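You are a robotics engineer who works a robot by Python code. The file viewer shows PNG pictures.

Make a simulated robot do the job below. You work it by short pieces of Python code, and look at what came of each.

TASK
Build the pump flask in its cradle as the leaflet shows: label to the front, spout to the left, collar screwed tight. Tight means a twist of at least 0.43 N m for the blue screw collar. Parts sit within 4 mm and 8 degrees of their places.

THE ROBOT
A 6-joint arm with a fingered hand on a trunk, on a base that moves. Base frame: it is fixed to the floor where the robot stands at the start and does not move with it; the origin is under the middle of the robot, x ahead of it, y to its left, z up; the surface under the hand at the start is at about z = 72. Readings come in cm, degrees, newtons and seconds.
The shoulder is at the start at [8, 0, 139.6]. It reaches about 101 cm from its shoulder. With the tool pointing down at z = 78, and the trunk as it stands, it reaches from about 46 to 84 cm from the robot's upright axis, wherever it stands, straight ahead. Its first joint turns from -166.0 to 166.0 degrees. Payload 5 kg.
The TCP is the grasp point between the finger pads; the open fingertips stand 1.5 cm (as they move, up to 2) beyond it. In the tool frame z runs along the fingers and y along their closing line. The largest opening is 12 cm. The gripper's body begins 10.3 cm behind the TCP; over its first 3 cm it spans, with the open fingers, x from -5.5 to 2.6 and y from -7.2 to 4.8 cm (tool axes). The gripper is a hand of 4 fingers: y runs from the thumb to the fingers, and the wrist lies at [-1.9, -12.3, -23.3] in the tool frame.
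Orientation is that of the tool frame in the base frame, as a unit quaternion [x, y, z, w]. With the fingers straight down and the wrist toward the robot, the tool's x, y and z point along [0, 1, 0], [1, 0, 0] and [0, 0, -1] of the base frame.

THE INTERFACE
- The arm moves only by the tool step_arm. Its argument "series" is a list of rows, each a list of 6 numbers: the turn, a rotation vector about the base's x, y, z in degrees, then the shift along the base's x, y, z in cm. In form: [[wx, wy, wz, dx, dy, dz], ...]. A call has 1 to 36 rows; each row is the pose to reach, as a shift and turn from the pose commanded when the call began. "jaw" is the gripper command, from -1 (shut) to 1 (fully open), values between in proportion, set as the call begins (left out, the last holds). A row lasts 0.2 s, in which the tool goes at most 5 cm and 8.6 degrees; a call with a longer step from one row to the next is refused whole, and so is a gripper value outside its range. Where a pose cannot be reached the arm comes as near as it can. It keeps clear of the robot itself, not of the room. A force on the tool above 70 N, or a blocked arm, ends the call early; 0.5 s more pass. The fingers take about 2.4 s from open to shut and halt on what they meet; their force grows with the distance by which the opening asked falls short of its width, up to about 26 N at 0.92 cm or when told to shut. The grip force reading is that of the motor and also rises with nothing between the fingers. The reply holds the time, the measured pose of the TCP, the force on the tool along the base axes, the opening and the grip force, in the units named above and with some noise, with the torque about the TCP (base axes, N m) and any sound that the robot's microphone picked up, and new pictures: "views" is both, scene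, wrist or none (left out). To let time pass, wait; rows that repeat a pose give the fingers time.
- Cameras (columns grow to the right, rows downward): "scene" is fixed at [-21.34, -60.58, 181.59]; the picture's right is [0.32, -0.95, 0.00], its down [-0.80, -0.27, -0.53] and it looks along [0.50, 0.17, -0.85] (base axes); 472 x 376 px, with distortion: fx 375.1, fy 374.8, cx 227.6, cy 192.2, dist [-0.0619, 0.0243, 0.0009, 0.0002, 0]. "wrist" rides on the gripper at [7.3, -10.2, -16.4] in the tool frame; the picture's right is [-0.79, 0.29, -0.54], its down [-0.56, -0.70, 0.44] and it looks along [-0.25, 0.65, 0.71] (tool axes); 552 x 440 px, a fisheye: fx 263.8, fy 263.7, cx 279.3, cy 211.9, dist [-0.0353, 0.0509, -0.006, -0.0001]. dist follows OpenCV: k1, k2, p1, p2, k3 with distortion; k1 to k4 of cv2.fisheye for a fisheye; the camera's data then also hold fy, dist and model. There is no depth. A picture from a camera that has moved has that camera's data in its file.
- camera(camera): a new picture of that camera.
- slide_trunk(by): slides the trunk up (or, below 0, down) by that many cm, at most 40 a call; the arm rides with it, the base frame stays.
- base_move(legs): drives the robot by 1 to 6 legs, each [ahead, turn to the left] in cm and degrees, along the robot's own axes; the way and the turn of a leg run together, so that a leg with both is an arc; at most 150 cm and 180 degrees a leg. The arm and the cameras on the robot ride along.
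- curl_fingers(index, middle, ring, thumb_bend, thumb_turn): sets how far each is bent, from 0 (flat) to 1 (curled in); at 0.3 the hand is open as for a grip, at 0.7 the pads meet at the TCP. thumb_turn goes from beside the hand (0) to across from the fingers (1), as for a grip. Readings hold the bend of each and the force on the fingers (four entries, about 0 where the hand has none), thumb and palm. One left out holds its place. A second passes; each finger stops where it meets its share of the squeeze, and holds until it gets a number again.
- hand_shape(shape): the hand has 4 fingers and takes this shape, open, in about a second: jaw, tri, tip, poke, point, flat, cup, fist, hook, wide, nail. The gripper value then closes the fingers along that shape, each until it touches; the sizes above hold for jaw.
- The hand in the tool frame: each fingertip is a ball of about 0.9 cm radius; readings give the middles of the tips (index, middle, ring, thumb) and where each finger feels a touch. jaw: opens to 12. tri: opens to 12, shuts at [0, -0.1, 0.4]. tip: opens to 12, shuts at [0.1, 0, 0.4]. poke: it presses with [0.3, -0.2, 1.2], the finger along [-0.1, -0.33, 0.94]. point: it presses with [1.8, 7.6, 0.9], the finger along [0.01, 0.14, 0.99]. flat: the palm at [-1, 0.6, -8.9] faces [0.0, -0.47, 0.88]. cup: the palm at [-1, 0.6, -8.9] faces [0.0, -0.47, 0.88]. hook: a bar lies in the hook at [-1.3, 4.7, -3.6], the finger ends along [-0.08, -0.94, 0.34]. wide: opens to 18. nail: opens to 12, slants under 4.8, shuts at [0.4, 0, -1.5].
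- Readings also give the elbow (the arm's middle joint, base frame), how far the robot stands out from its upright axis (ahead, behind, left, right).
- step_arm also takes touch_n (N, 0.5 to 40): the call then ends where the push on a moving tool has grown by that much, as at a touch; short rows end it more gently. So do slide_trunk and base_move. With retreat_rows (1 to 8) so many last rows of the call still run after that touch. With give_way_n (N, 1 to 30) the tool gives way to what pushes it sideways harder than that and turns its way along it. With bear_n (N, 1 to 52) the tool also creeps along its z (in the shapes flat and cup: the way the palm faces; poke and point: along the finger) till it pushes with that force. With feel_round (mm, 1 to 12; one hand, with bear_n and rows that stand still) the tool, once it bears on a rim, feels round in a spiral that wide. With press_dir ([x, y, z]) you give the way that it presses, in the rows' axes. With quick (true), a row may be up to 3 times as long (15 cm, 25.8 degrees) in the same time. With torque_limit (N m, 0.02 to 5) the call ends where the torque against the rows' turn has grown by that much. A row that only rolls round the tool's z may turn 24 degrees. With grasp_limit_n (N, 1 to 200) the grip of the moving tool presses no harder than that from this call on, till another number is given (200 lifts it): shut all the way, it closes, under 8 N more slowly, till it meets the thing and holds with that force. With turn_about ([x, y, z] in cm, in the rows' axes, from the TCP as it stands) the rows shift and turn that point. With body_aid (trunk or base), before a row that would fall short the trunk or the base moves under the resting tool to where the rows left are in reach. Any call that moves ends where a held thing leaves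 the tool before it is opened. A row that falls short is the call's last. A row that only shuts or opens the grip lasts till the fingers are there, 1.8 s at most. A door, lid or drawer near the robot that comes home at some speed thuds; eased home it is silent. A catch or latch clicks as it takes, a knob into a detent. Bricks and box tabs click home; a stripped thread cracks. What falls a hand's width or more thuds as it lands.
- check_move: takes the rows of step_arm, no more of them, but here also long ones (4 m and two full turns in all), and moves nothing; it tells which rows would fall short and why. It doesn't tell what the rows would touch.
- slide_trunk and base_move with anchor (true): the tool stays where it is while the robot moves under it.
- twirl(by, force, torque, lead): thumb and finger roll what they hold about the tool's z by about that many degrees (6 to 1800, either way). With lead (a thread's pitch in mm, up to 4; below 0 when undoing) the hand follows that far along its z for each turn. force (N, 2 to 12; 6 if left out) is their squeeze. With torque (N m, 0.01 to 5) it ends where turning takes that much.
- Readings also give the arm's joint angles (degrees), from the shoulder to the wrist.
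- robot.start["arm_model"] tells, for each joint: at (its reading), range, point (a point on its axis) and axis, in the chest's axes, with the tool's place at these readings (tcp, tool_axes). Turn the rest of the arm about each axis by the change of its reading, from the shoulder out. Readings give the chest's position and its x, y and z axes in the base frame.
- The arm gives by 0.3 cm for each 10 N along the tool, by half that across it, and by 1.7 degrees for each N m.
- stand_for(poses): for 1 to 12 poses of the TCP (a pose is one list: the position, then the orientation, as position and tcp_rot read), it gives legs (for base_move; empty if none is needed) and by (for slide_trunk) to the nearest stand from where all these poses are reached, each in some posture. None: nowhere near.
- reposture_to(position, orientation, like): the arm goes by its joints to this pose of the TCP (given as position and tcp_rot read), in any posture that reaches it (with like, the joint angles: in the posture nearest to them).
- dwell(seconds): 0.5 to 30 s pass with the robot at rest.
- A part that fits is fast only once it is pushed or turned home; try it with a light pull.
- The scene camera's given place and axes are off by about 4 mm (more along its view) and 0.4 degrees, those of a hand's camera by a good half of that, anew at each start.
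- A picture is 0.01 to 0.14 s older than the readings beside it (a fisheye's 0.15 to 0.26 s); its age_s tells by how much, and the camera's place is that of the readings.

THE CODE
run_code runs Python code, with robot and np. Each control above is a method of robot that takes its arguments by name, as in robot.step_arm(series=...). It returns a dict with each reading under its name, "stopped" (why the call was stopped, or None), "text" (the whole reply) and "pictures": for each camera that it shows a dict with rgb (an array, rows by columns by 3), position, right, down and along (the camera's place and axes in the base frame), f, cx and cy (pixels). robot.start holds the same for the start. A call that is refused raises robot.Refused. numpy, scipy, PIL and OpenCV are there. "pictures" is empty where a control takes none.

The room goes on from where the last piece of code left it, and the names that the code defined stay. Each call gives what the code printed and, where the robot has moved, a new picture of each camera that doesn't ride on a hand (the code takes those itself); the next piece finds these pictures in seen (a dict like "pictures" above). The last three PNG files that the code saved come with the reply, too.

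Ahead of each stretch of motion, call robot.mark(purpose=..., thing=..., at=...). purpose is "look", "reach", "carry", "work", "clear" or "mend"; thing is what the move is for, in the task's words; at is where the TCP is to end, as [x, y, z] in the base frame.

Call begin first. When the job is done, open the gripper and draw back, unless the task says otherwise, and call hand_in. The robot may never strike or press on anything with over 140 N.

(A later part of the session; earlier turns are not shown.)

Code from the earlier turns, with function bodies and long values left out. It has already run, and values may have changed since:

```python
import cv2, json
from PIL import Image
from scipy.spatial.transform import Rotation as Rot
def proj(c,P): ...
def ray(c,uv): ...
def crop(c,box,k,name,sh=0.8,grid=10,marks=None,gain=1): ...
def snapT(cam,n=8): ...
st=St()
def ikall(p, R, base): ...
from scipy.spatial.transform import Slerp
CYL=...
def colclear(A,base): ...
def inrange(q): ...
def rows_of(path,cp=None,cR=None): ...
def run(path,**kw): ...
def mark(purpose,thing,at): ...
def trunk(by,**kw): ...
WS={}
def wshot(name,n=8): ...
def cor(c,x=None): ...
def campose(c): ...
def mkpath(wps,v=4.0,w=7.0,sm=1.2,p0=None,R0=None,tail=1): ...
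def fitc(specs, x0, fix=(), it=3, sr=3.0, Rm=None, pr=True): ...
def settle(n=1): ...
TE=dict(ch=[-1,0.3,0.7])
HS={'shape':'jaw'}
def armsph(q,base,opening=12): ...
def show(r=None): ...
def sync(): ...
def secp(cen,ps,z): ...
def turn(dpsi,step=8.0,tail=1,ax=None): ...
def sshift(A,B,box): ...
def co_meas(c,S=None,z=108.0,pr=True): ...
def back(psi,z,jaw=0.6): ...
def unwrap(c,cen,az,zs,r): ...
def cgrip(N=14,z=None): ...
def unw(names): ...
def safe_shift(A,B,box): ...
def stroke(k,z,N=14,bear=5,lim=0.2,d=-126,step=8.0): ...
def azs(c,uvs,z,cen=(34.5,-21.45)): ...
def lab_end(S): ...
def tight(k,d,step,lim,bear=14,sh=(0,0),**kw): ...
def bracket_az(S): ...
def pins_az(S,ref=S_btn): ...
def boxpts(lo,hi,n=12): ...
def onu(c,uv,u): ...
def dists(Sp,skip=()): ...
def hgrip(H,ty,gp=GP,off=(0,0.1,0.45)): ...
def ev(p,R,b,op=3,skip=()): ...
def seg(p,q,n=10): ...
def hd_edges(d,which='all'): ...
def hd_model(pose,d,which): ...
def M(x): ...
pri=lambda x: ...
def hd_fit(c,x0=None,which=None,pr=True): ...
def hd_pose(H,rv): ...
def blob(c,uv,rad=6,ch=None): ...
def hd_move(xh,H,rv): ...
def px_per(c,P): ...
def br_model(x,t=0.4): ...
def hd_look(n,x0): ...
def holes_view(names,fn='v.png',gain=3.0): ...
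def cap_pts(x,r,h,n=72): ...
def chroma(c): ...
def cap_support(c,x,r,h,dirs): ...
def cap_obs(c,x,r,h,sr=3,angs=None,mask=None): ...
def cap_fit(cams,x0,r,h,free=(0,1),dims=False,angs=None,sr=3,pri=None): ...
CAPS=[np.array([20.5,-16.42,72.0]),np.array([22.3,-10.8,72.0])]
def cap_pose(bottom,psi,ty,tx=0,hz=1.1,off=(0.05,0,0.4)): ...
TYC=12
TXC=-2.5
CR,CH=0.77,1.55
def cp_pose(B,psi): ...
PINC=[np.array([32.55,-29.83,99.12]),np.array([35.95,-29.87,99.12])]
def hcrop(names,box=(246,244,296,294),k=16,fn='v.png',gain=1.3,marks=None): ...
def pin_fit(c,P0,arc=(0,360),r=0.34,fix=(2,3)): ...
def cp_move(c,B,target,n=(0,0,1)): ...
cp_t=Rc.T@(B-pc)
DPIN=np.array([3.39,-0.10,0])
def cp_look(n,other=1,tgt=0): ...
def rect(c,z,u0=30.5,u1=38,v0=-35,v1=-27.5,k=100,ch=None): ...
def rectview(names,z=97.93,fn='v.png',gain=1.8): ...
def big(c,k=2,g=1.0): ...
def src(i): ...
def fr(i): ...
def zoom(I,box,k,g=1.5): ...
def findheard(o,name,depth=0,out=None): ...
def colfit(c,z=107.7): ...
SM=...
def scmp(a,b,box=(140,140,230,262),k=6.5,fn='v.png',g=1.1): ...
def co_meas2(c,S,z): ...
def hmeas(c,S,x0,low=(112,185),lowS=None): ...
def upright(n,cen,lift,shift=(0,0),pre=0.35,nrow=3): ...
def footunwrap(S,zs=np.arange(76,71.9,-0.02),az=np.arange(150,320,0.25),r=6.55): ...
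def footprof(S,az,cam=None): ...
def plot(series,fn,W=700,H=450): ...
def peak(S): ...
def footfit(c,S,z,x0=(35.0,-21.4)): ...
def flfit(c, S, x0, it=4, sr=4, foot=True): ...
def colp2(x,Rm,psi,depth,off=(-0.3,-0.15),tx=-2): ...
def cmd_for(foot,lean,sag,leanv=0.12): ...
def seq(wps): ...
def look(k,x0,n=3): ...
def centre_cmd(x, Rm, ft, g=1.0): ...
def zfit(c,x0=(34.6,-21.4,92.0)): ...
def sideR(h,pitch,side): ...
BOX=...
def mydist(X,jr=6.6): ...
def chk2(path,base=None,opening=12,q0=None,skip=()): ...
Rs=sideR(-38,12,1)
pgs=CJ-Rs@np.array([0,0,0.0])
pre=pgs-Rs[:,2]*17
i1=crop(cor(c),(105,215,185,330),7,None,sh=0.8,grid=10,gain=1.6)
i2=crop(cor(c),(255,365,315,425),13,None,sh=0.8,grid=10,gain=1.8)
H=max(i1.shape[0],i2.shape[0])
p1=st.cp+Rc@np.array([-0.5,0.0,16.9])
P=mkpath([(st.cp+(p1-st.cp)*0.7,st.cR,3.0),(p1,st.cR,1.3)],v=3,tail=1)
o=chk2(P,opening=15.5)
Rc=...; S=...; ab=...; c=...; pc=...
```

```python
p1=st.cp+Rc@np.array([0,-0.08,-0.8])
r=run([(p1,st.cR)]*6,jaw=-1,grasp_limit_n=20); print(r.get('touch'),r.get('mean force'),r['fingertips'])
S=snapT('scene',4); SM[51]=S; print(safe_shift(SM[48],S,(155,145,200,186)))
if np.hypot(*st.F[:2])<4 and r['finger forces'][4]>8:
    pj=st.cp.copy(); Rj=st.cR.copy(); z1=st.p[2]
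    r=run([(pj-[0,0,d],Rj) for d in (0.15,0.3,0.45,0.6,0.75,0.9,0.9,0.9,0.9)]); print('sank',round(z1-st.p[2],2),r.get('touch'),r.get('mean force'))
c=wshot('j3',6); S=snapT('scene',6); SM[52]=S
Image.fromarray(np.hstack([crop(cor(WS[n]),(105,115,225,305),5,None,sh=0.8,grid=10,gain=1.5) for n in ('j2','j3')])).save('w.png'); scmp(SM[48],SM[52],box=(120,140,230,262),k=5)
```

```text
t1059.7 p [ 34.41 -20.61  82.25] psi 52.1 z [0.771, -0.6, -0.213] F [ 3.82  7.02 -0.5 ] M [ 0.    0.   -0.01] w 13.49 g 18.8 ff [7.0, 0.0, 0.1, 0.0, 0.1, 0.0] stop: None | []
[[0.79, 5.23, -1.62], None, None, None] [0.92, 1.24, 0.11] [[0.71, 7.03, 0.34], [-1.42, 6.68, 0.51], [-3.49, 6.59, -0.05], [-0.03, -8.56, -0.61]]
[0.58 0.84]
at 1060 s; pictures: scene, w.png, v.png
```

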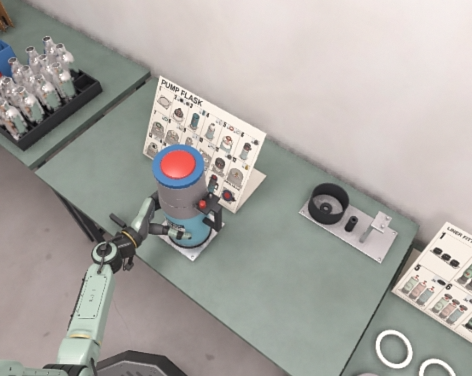

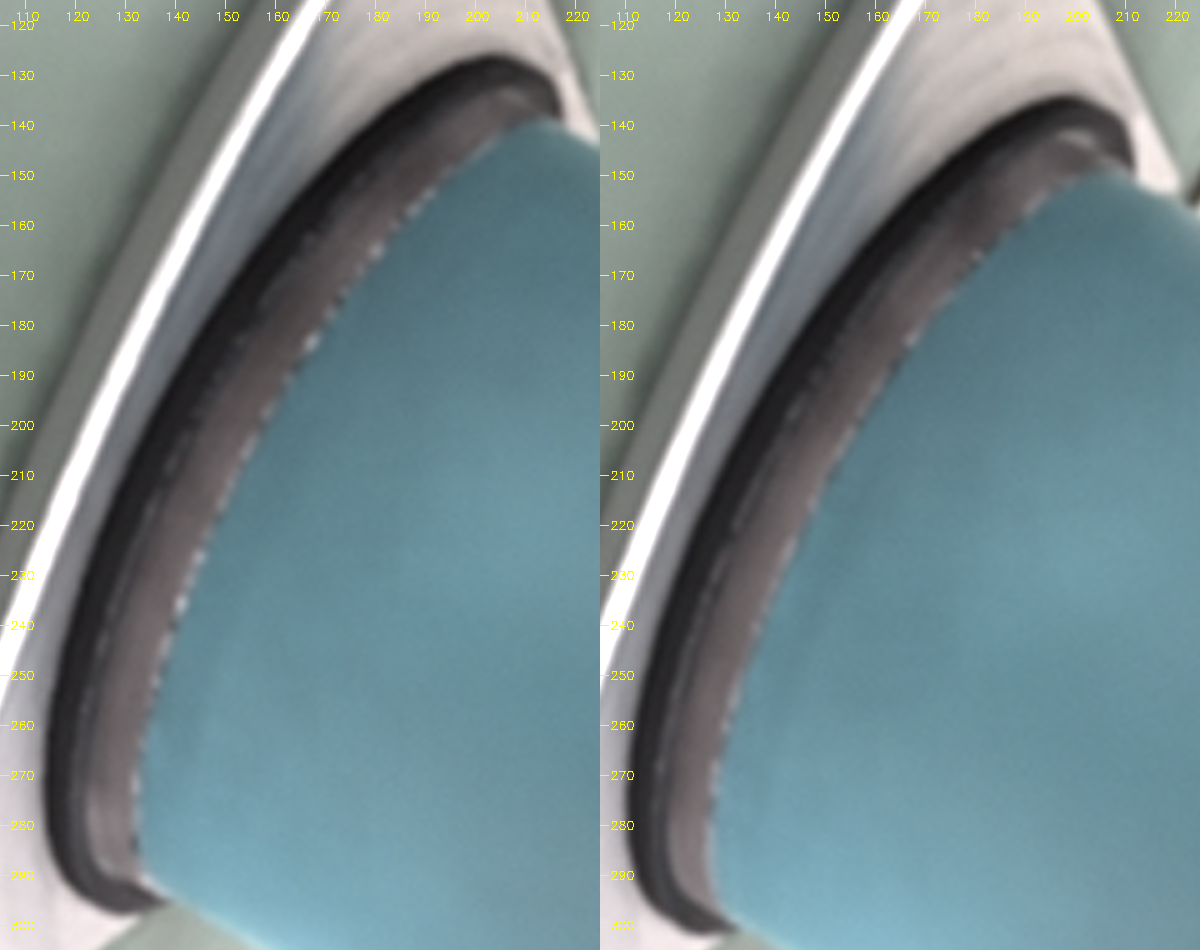

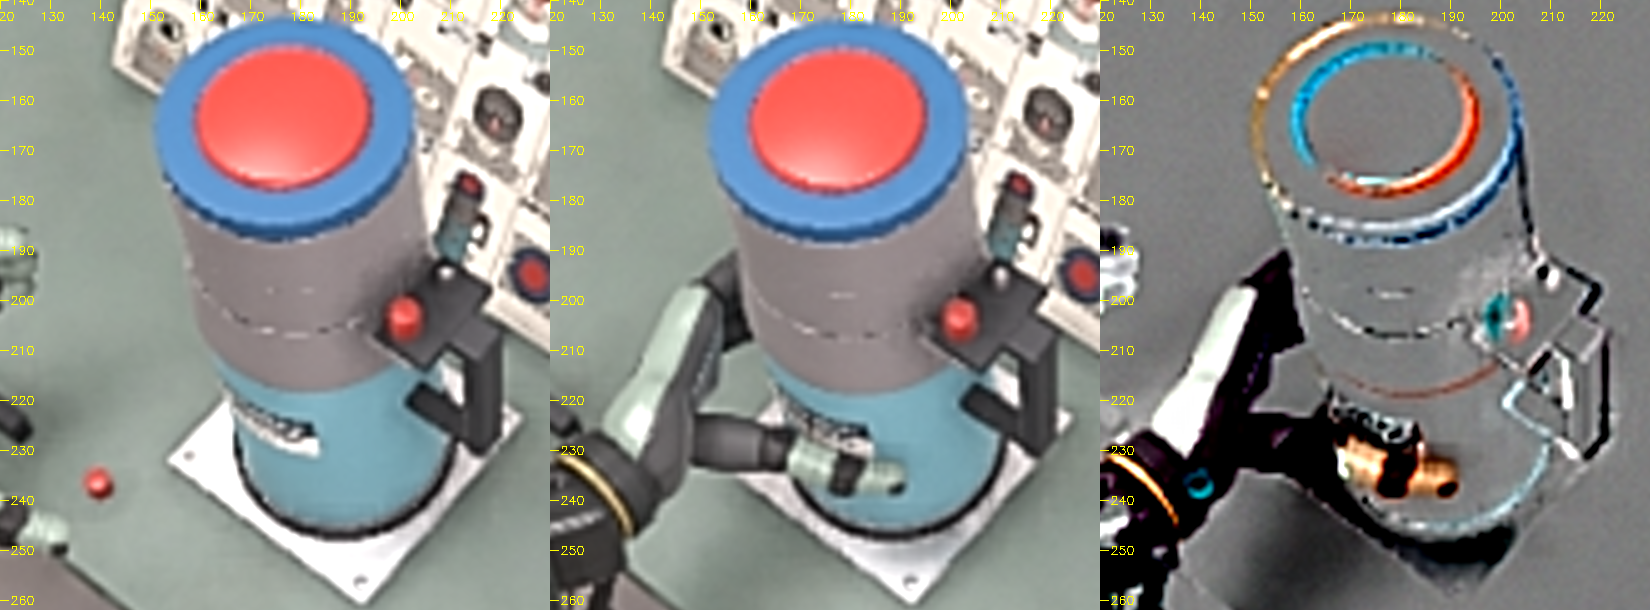

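```python
p1=st.cp+Rc@np.array([0,0.35,0.0])
r=run([(p1,st.cR)]*5,jaw=-1,grasp_limit_n=20); print(r.get('touch'),r.get('mean force'),r['fingertips'],r['bend'])
```

```text
>>> 1061.5 ['heard: snap']
t1061.5 p [ 34.4  -20.49  82.45] psi 51.9 z [0.768, -0.602, -0.217] F [-1.94  2.73  1.1 ] M [-0.04  0.05  0.  ] w 12.6 g 19.8 ff [20.8, 2.1, 2.3, 0.0, 22.6, 0.0] stop: None | ['heard: snap']
[[0.8, 5.31, -1.33], [-1.42, 5.68, 0.51], [-3.47, 5.75, 0.17], [-0.01, -7.28, -0.1]] [-1.87, 4.41, 1.72] [[0.84, 6.82, 0.43], [-1.42, 6.47, 0.53], [-3.46, 6.43, 0.03], [-0.01, -7.93, -0.27]] [0.3, 0.33, 0.34, 0.09, 0.97]
at 1061 s; pictures: scene
```

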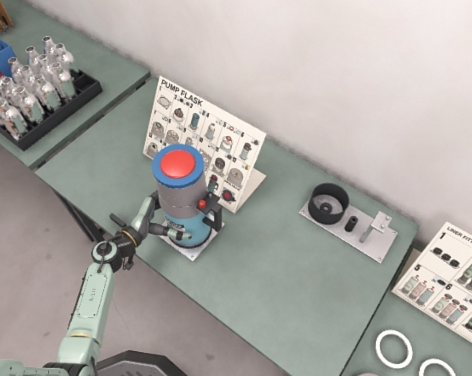

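```python
pj=st.cp+[-0.05,0.10,0]; Rj=st.cR.copy(); z1=st.p[2]
r=run([(pj-[0,0,d],Rj) for d in (0.2,0.4,0.55,0.55,0.55)]); print('sank',round(z1-st.p[2],2),r.get('mean force'))
c=wshot('j4',4)
r=run([(pj+[0,0,d],Rj) for d in (-0.2,0.15,0.45,0.7,0.85,0.85,0.85,0.85,0.85)]); print('rose',round(st.p[2]-z1,2),r.get('touch'),r.get('mean force'))
c=wshot('j5',6); S=snapT('scene',6); SM[53]=S
Image.fromarray(np.hstack([crop(cor(WS[n]),(105,115,225,315),5,None,sh=0.8,grid=10,gain=1.5) for n in ('j4','j5')])).save('w.png'); scmp(SM[48],SM[53],box=(120,140,230,262),k=5)
```

```text
t1062.6 p [ 34.34 -20.39  82.18] psi 51.7 z [0.767, -0.605, -0.213] F [-1.9   3.59  9.5 ] M [ 0.14 -0.02 -0.05] w 12.52 g 20.5 ff [16.9, 2.2, 2.3, 0.1, 19.9, 0.0] stop: None | []
sank 0.27 [-0.86, 3.72, 9.85]
t1064.5 p [ 34.56 -20.69  82.95] psi 52.0 z [0.769, -0.601, -0.215] F [ 0.39  1.7  -8.9 ] M [ 0.1  -0.07  0.08] w 12.6 g 19.6 ff [18.8, 1.2, 1.0, 0.1, 18.8, 0.0] stop: None | []
rose 0.5 [[0.86, 5.19, -1.16], [-1.35, 5.53, 0.61], [-3.52, 5.49, 0.13], [0.37, -7.37, -0.21]] [0.67, 1.39, -7.86]
at 1065 s; pictures: scene, w.png, v.png
```

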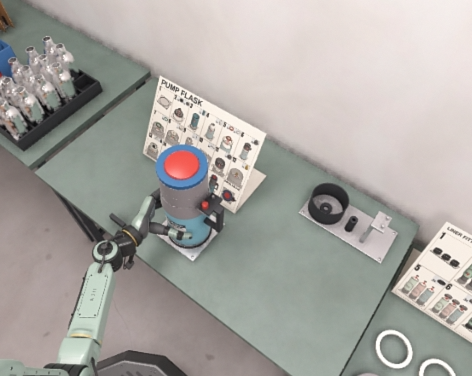

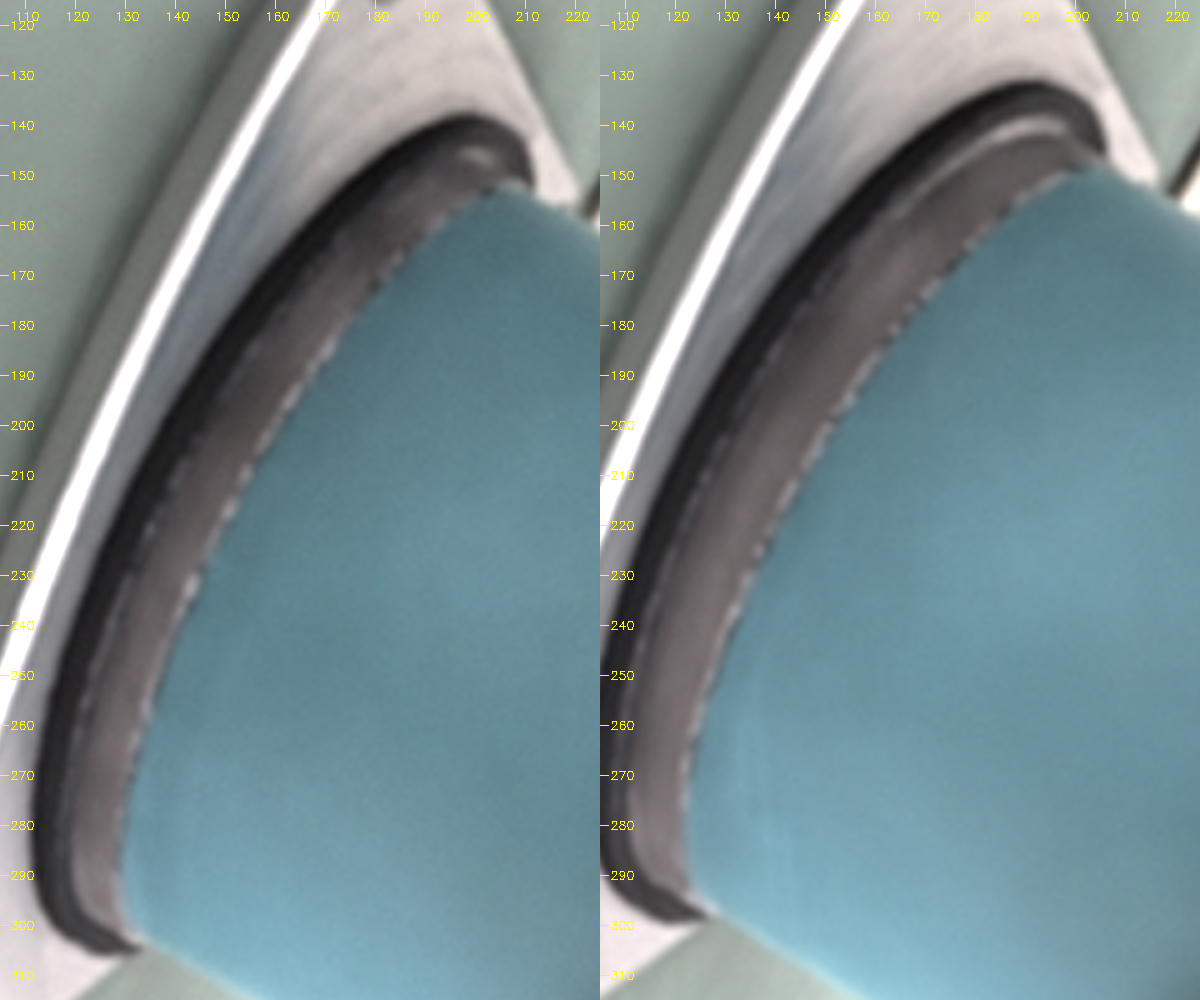

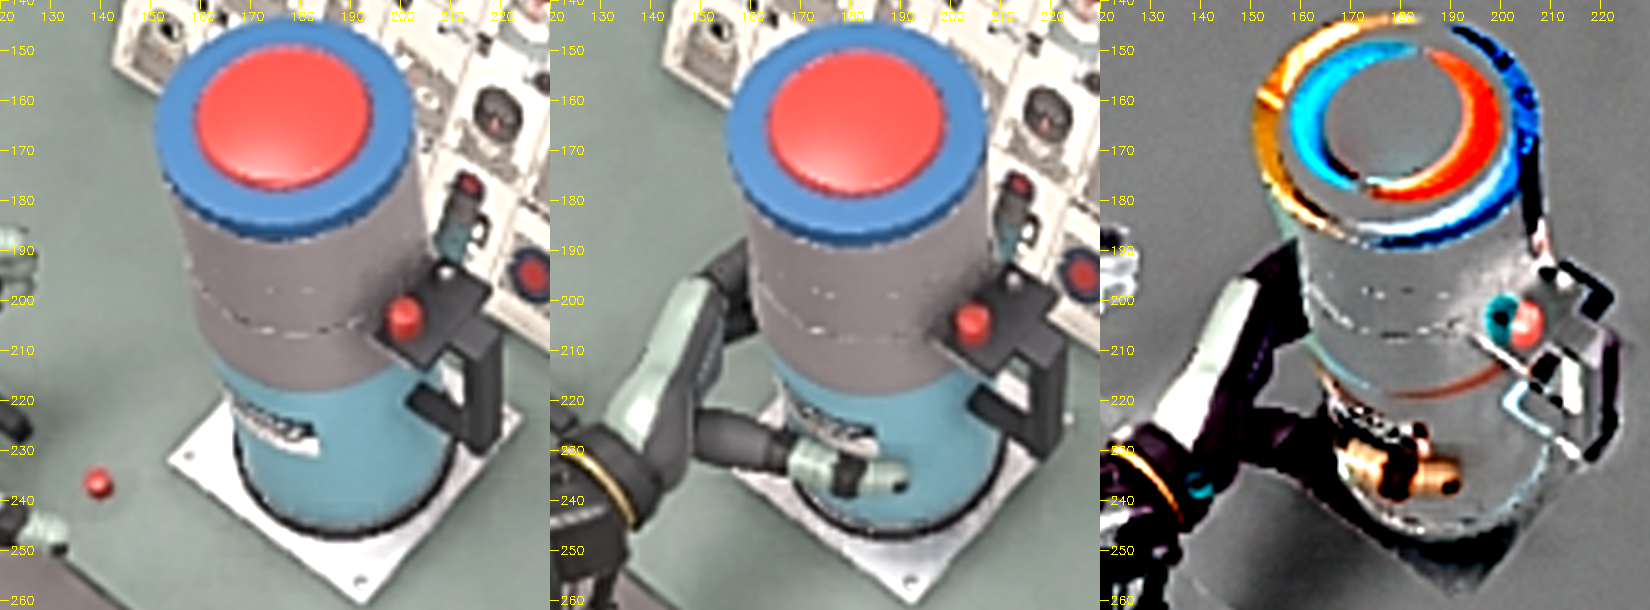

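```python
r=run([(pj+[0.02,0.08,d],Rj) for d in (0.6,0.35,0.15,0.0,0.0,0.0)]); print(r.get('mean force'))
S=snapT('scene',4); print(safe_shift(SM[48],S,(155,145,200,186)))
mark('clear','jacket',st.cp-Rj[:,2]*16)
run([(st.cp,st.cR)],jaw=0.78)
if max(st.r['finger forces'])>0.8: settle(); show()
print(st.r['fingertips'],st.r.get('touch'))
c=wshot('j6',8); S=snapT('scene',8); SM[54]=S
ab=fitc([(c,'e-',(115,215),dict(step=2,**TE)),(S,'e-',(215,290),TE)],[34.5,-21.5,73.6,6.6],fix=(3,),sr=4)
pc,Rc=campose(cor(c)); print('axis in tool',(Rc.T@(np.r_[ab[0][:2],pc[2]]-pc)).round(2))
scmp(SM[48],SM[54],box=(120,140,230,262),k=5)
```

```text
t1066.0 p [ 34.43 -20.41  82.5 ] psi 51.9 z [0.77, -0.602, -0.212] F [-0.31  5.16 -3.4 ] M [ 0.08 -0.12 -0.02] w 12.64 g 20.1 ff [19.2, 1.5, 1.8, 0.1, 18.9, 0.0] stop: None | []
[0.21, 4.84, -3.7]
[0.68 0.04]
t1068.1 p [ 34.43 -20.57  82.58] psi 51.9 z [0.77, -0.603, -0.211] F [-3.91 -2.22  1.6 ] M [0.01 0.03 0.04] w 16.66 g 0.1 ff [0.1, 0.0, 0.1, 0.1, 3.9, 0.1] stop: None | []
t1068.7 p [ 34.38 -20.58  82.63] psi 51.8 z [0.769, -0.604, -0.21] F [-4.28 -1.39  0.3 ] M [-0.03 -0.02 -0.01] w 16.63 g 0.0 ff [0.1, 0.0, 0.1, 0.0, 4.4, 0.0] stop: None | []
[[0.81, 8.93, -1.0], [-1.4, 8.87, -0.91], [-3.64, 9.08, -1.33], [-0.01, -9.48, -1.62]] [None, None, None, [-0.36, -5.81, -3.19]]
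circle [34.45, -21.594, 73.751, 6.6] [(50, 0.11), (19, 0.73)]
axis in tool [-0.19 -0.61  0.87]
at 1069 s; pictures: scene, v.png
```

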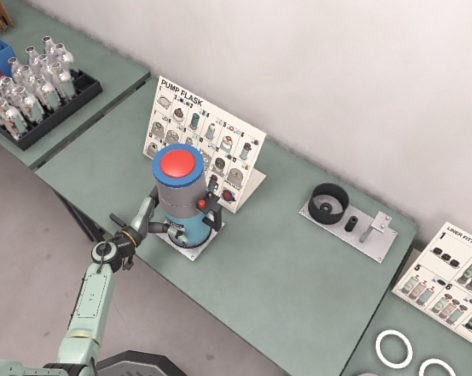

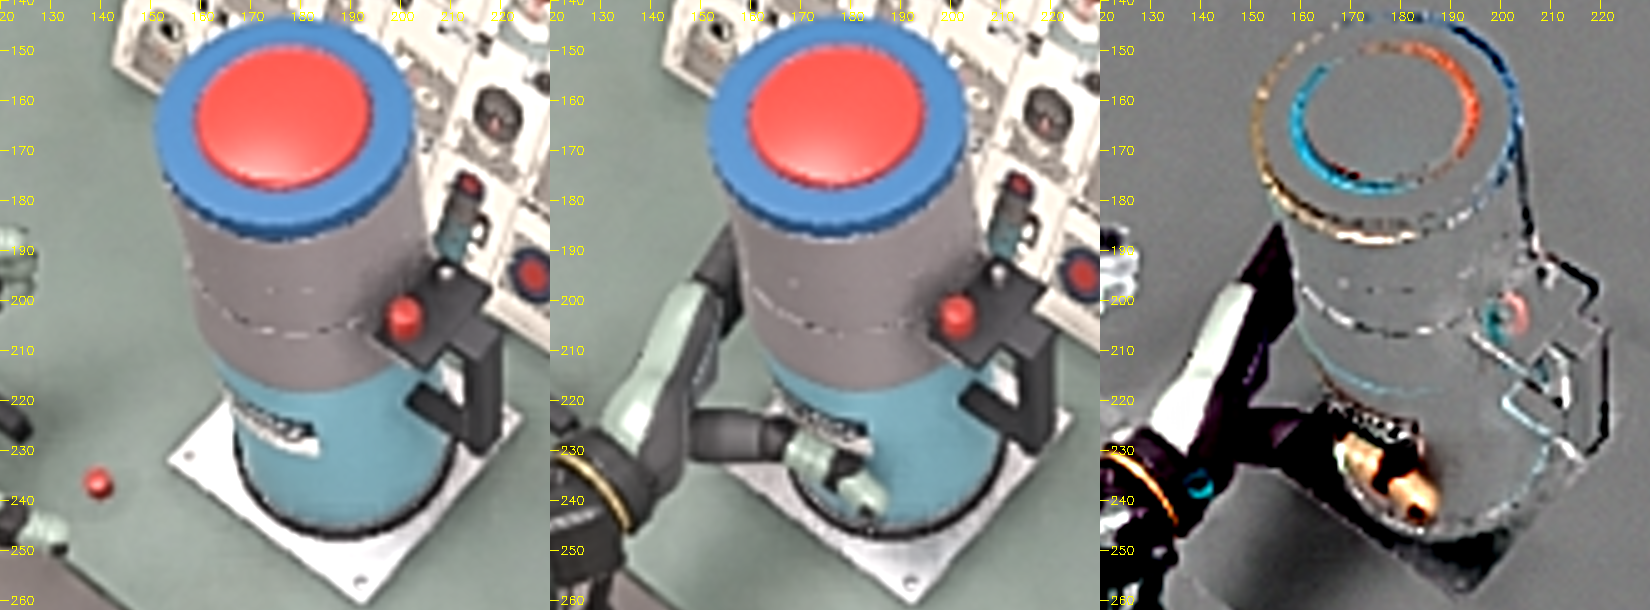

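```python
pa=st.cp+Rc@np.array([0,-0.6,-0.5]); pb=st.cp+Rc@np.array([0,-0.7,-3.0]); pe=st.cp+Rc@np.array([-0.3,-0.7,-16.5])
P=mkpath([(pa,st.cR,0.8),(pb,st.cR,2.0),(pe,st.cR,3.5)],v=3.5,sm=0.7,tail=2); o=chk2(P[2:],opening=16.5)
r=run(P); c=wshot('j7',12); S=snapT('scene',12); SM[55]=S; print('label',lab_end(S))
ab=fitc([(c,'e-',(105,215),dict(step=2,**TE)),(S,'e-',(175,290),TE)],[34.5,-21.5,73.6,6.6],fix=(3,),sr=4)
ims=[]
for n in ('j0','j7','j2'):
    uv=proj(cor(WS[n]),np.array([32.6,-29.8,98.0])); ims.append(crop(cor(WS[n]),(int(uv[0])-22,int(uv[1])-18,int(uv[0])+20,int(uv[1])+18),14,None,sh=0.8,grid=5,gain=1.3)); print(n,cor(WS[n])['position'].round(1),uv.round(1))
Image.fromarray(np.hstack(ims)).save('v.png')
```

```text
rows 9 bad [] col 4.8 maxdq 5.4 qend [-64.  -5.   0.  90. -82. -63.   9.] 
   [(('hand', 'jacket'), (1.9, 0)), (('hand', 'top'), (4.0, 0)), (('hand', 'harm'), (6.8, 0)), (('hand', 'table'), (7.0, 0)), (('hand', 'cradle'), (8.3, 0)), (('hand', 'hbar'), (8.7, 0))]
t1071.3 p [ 21.32 -11.03  86.14] psi 51.9 z [0.769, -0.603, -0.213] F [0.38 0.44 0.3 ] M [ 0.    0.02 -0.03] w 16.21 g 0.0 ff [0.0, 0.0, 0.1, 0.0, 0.0, 0.1] stop: None | []
label 216.8
circle [34.707, -21.41, 73.569, 6.6] [(55, 0.13), (29, 0.12)]
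j0 [ 1.4 -8.2 81.5] [290.2 396.1]
j7 [ 1.  -8.2 82.5] [283.9 393.4]
j2 [ 14.4 -18.3  78.4] [384.8 406.8]
at 1071 s; pictures: scene, v.png
```

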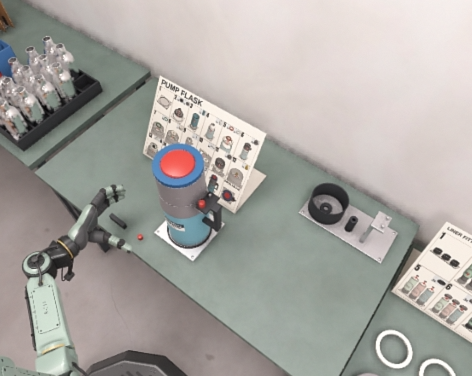

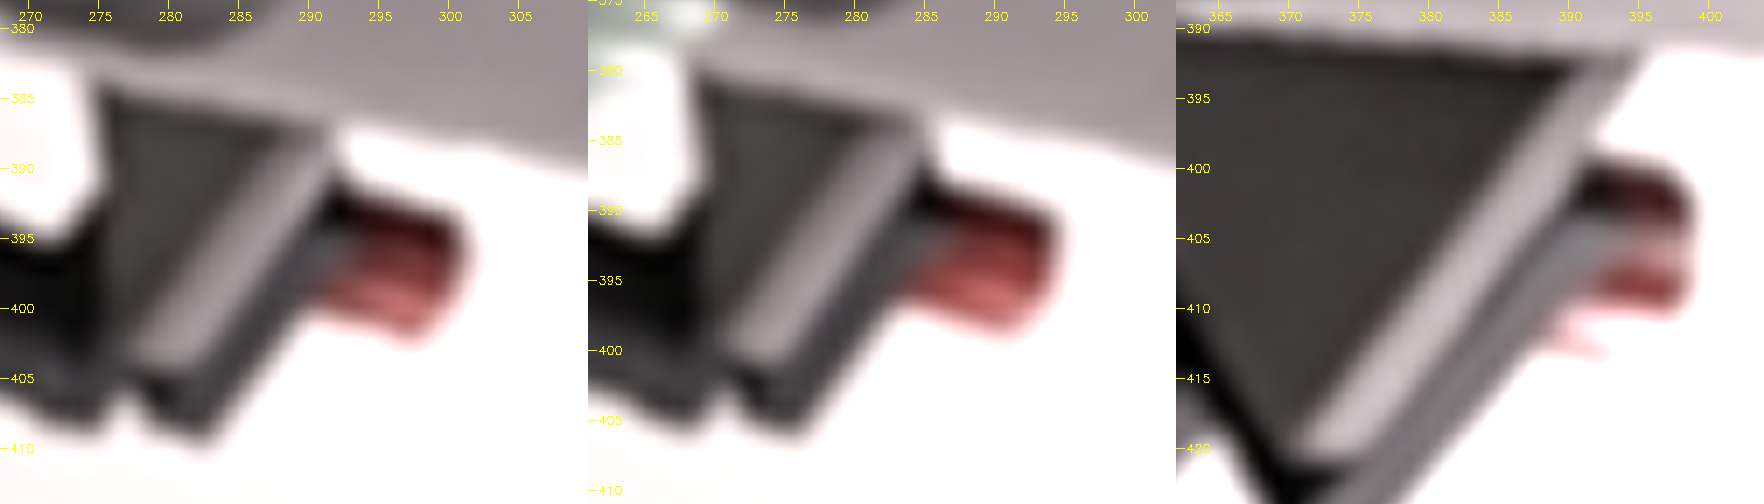

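```python
def overlay(n,du,dv,dz,zb):
    cc=cor(WS[n]); H0_=np.array([34.45+du,-29.75+dv,97.93+dz]); pts=[]
    for t in np.linspace(0,1,14):
        pts+=[H0_+[-3,-2.17+3.37*t,0],H0_+[-3,-2.17+3.37*t,-0.6]]
    for t in np.linspace(0,1,4): pts+=[H0_+[-3,-2.17,-0.6*t],H0_+[-3,1.2,-0.6*t]]
    cen=H0_+[-1.7,0,zb]; a=np.radians(np.arange(0,360,15))
    for r_,z_ in ((CR,CH-0.3),(CR-0.2,CH)): pts+=list(cen+np.c_[r_*np.cos(a),r_*np.sin(a),0*a+z_])
    uv=proj(cc,np.array([32.6,-29.8,98.0]))
    return crop(cc,(int(uv[0])-14,int(uv[1])-12,int(uv[0])+18,int(uv[1])+18),26,None,sh=0.8,grid=5,gain=1.3,marks=[np.array(pts)])
def hitu(n,uv,u):
    cc=cor(WS[n]); d=ray(cc,np.array(uv,float)).reshape(3); return cc['position']+d*(u-cc['position'][0])/d[0]
for n,L in (('j7',[(286.0,388.2),(277.0,405.6),(274.3,405.0)]),('j0',[(292.9,391.0),(283.5,409.4)])):
    for uv in L: print(n,uv,hitu(n,uv,31.5).round(2))
print('cap top', hitu('j7',(294.9,392.5),32.3).round(2),hitu('j7',(293.8,396.0),32.2).round(2))
Image.fromarray(np.hstack([overlay('j7',0.05,0,0,0),overlay('j0',0.05,0,0,0)])).save('v.png')
```

```text
j7 (286.0, 388.2) [ 31.5  -28.05  97.26]
j7 (277.0, 405.6) [ 31.5  -31.61  97.66]
j7 (274.3, 405.0) [ 31.5  -31.64  97.25]
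j0 (292.9, 391.0) [ 31.5  -28.03  97.3 ]
j0 (283.5, 409.4) [ 31.5  -31.79  97.78]
cap top [ 32.3  -28.85  99.26] [ 32.2  -29.47  99.4 ]
at 1071 s; pictures: v.png
```

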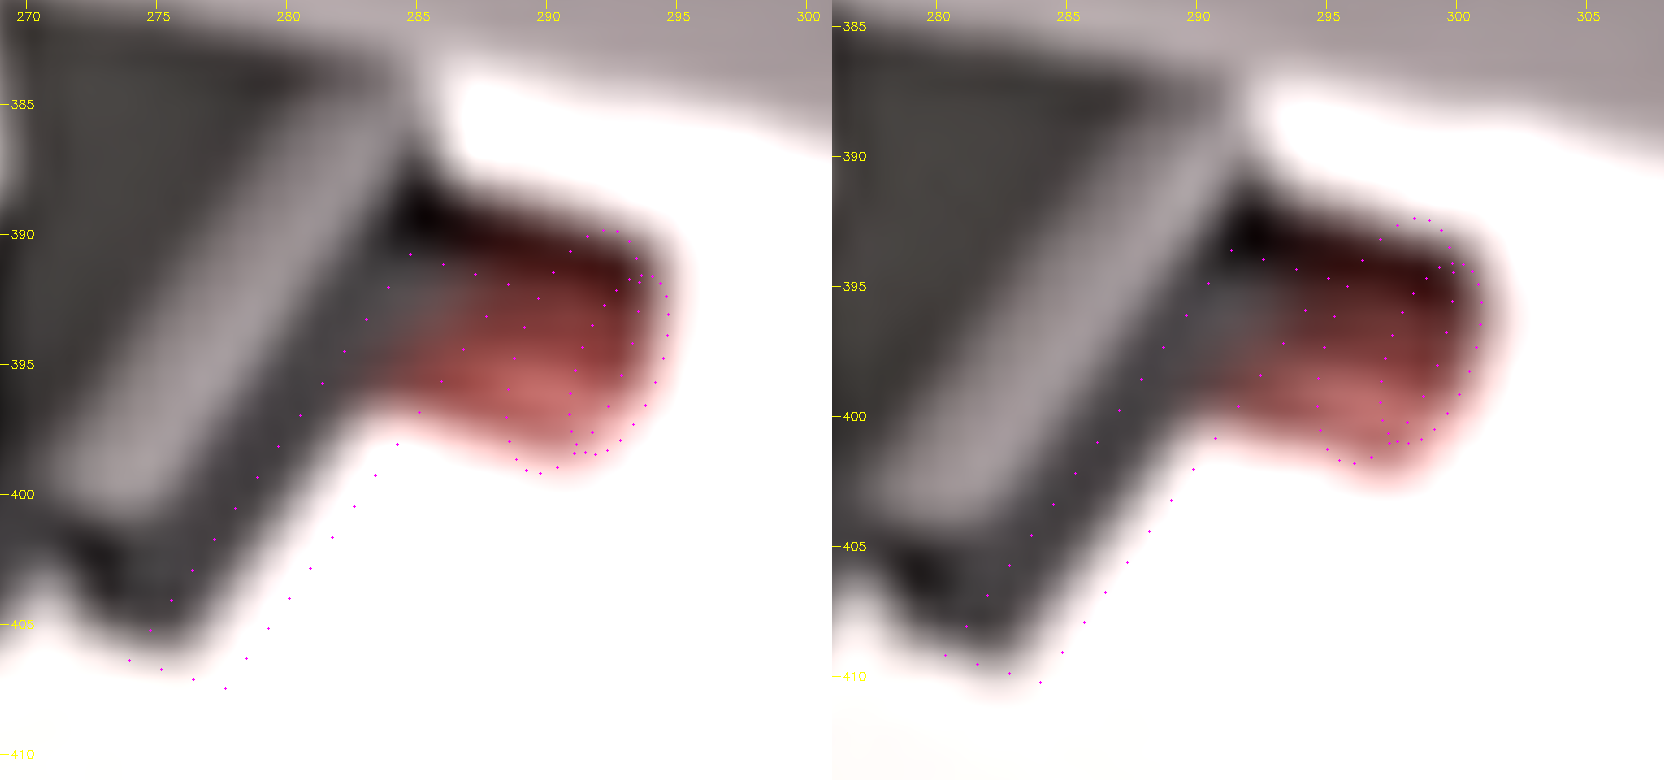

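```python
HS['shape']='tip'
print(CAPS,PINC,DPIN,TYC,TXC,cp_t)
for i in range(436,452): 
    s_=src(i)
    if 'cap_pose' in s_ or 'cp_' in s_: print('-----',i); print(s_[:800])
BOX.pop('capB'); BOX['capA']=((31.9,-30.6,97.7),(33.5,-29.0,99.6)); BOX['hplate']=((31.2,-34.2,96.3),(37.8,-27.5,97.75))
def ev2(p,R,op,base=None):
    base=st.base if base is None else base
    L=[q for q in ikall(p,R,base) if inrange(q) and q[5]<0]
    if not L: return '-'
    q=L[0]; A_,H=armsph(q,base,op); D=mydist(H); D.pop('table'); w=sorted(D.items(),key=lambda x:x[1])[:3]
    return '%s c%.0f %s'%(q[[0,1,3,4,5,6]].astype(int).tolist(),colclear(A_,base),[(k,round(v,1)) for k,v in w])
for ps in (-20,-5,10,28):
    p,R=cap_pose(CAPS[1],ps,TYC,TXC,off=(0.05,-0.1,0.38)); print('pick',ps,ev2(p,R,3.4))
for ps in (10,20,28,36,45):
    p,R=cap_pose([36.1,-29.8,97.9],ps,TYC,TXC,off=(0.05,-0.1,0.38)); print('place',ps,ev2(p,R,0.9),'|',ev2(p,R,1.9))
```

```text
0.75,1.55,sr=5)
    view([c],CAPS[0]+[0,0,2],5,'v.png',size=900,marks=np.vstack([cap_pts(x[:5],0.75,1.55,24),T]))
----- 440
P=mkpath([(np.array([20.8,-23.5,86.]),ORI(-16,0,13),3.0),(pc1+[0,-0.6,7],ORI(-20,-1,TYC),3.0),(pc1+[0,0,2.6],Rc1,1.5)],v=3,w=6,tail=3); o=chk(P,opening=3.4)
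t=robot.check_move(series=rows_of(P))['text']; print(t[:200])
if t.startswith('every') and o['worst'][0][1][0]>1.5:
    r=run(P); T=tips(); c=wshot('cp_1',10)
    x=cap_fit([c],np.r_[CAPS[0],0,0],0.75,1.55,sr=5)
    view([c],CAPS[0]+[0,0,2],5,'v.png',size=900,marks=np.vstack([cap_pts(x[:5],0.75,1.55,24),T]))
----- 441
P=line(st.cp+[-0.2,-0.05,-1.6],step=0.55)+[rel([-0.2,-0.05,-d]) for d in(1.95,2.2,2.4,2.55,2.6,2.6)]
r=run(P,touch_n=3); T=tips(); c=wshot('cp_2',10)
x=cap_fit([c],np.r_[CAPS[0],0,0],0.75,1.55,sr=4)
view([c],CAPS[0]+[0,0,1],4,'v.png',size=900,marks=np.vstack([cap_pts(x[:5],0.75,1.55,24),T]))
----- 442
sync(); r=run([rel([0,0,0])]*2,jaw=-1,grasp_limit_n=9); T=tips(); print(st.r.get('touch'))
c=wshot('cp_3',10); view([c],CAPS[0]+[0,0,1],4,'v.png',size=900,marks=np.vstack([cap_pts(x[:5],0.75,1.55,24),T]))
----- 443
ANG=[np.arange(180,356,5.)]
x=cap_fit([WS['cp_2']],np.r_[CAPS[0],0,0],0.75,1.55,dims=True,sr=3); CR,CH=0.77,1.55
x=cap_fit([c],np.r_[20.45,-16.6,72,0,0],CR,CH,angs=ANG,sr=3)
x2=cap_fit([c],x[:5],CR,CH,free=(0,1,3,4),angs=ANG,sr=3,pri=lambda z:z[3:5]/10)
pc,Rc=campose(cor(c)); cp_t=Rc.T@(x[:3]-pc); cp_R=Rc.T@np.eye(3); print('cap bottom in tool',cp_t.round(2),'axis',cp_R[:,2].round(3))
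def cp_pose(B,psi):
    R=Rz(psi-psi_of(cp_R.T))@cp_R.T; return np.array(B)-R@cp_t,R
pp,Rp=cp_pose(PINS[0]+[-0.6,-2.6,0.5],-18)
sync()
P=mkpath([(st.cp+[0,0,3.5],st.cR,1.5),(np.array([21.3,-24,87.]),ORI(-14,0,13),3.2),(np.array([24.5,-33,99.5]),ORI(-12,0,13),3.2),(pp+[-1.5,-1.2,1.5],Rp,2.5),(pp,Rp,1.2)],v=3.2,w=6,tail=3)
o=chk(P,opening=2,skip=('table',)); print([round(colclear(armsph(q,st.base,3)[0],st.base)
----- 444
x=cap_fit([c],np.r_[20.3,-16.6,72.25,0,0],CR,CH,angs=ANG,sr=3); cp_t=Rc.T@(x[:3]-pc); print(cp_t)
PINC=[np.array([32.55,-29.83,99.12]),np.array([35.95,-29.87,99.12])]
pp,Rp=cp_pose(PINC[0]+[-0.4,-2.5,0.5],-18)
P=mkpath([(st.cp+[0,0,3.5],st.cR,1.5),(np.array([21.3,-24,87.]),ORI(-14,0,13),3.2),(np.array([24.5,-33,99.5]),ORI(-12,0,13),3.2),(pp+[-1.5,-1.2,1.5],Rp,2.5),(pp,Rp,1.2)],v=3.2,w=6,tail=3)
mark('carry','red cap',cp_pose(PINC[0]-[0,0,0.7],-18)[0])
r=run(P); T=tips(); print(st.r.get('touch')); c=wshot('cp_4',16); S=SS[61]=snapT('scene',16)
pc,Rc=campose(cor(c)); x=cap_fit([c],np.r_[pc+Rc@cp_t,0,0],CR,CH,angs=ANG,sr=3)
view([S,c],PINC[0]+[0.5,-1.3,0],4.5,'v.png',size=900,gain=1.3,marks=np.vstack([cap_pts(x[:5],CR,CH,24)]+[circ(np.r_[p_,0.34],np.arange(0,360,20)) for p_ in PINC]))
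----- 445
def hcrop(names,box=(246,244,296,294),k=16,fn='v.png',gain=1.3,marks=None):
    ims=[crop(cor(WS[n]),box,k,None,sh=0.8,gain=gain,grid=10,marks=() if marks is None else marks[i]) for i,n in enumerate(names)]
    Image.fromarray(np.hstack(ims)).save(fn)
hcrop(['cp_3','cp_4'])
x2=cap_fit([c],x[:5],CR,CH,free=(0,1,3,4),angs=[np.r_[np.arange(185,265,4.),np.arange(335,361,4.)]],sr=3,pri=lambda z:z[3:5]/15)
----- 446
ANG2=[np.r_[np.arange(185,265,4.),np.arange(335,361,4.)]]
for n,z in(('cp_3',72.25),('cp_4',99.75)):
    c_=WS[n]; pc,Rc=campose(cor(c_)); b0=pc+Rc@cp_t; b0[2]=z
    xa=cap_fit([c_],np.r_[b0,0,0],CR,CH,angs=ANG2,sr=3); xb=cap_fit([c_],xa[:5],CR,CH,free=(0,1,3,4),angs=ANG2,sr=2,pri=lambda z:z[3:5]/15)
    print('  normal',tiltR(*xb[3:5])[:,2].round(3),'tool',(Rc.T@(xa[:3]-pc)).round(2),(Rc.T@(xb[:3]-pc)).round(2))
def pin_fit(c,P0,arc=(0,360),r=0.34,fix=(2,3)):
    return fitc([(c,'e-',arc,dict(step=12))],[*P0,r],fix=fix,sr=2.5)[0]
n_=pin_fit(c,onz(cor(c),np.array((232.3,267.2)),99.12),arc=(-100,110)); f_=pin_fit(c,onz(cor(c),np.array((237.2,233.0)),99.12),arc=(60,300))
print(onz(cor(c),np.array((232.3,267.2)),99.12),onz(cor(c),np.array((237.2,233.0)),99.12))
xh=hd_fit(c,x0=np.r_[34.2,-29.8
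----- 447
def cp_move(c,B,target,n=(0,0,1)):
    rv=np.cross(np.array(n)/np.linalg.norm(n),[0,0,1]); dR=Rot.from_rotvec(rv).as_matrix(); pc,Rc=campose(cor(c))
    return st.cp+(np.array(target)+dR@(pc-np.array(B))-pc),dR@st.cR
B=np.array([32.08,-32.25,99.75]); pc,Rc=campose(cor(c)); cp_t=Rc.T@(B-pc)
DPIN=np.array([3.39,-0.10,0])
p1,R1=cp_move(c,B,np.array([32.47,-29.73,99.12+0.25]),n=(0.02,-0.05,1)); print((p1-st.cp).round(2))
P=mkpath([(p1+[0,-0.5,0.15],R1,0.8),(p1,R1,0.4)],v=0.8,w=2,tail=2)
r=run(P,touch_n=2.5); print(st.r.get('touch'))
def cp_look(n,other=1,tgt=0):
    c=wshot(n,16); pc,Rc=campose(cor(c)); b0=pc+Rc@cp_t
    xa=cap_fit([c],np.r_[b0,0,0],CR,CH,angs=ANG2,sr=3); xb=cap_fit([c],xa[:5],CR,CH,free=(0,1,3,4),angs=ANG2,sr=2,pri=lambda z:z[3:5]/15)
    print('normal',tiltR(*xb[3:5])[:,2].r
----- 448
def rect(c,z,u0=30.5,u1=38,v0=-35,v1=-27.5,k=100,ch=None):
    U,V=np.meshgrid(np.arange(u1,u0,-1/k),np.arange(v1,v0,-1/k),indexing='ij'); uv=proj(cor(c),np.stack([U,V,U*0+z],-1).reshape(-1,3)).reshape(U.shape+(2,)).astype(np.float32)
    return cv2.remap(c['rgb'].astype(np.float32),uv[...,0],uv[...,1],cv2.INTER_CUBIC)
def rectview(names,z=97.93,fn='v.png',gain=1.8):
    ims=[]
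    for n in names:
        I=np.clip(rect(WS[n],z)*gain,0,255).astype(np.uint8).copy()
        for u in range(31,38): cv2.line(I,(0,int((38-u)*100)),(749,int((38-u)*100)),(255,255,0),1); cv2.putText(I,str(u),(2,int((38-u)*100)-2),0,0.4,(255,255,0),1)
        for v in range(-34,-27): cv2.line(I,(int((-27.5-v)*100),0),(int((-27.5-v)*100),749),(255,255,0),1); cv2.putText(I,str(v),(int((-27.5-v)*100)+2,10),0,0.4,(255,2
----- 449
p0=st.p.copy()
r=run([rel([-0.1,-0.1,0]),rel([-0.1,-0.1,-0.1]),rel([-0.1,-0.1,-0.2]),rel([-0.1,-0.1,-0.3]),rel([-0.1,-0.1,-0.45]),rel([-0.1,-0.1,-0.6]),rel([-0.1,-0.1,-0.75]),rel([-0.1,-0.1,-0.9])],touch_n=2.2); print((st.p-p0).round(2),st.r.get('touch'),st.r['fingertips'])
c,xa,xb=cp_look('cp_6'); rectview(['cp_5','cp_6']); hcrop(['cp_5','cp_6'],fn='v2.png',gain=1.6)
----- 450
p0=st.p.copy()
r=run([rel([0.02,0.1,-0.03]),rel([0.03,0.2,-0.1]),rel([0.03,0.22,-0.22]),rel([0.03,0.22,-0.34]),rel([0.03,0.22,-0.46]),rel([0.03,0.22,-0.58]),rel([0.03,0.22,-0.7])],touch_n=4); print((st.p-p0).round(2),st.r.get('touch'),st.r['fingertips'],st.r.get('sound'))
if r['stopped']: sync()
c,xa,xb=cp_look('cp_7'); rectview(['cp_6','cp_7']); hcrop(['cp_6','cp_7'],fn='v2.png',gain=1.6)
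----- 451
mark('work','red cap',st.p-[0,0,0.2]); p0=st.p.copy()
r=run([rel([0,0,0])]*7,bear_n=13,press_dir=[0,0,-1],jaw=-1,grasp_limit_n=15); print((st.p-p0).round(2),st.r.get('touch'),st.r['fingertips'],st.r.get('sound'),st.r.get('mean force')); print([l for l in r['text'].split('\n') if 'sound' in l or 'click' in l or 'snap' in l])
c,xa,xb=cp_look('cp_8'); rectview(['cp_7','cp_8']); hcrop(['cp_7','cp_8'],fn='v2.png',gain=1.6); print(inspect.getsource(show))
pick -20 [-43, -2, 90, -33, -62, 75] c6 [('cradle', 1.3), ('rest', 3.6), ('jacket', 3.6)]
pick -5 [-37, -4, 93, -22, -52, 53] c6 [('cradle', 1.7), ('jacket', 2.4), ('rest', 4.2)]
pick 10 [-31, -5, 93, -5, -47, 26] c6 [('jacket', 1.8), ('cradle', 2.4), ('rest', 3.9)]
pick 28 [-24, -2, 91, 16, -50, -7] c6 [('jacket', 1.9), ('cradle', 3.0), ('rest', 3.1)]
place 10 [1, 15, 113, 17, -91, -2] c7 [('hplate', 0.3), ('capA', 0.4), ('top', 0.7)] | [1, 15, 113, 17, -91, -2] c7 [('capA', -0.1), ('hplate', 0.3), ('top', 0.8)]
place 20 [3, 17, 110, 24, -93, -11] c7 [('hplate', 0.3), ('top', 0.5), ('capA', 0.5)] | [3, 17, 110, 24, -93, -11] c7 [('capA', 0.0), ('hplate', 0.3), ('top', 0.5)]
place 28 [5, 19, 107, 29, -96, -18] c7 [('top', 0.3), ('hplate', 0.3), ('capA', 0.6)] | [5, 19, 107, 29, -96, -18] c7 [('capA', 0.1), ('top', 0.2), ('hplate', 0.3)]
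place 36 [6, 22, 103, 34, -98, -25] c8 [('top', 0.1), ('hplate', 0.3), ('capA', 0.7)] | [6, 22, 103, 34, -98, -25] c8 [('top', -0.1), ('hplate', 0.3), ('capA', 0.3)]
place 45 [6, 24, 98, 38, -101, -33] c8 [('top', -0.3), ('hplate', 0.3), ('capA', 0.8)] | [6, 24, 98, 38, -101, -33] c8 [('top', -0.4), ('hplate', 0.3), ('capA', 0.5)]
at 1071 s; pictures: none, as the robot has not moved
```

```python
S=SM[56]=snapT('scene',16); c=wshot('b_0',8)
print(st.p,st.R[:,2],st.r['fingertips'],st.r.get('opening'))
Image.fromarray(np.hstack([cv2.resize(S['rgb'].astype(np.uint8),(1104,880),interpolation=cv2.INTER_CUBIC)])).save('s.png')
Image.fromarray(cv2.resize(c['rgb'].astype(np.uint8),(1104,880),interpolation=cv2.INTER_CUBIC)).save('w.png')
print(CYL)
```

```text
[ 21.32 -11.03  86.14] [ 0.77 -0.6  -0.21] [[0.81, 8.93, -1.0], [-1.4, 8.87, -0.91], [-3.64, 9.08, -1.33], [0.04, -9.08, -0.98]] None
{'handle': [65.7, -69.5, 4, 86], 'bottles': [52, 62, 19, 98], 'flask': [34.5, -21.45, 6.65, 107.7], 'holder': [67.64, -53.05, 6, 79.4], 'bracket': [34.45, -31.0, 3.6, 97.6], 'spout': [34.5, -13.3, 1.3, 100.6], 'dome': [34.5, -21.45, 4.2, 108.3], 'grip': [34.45, -33.2, 1.4, 97.6]}
at 1071 s; pictures: s.png, w.png
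```

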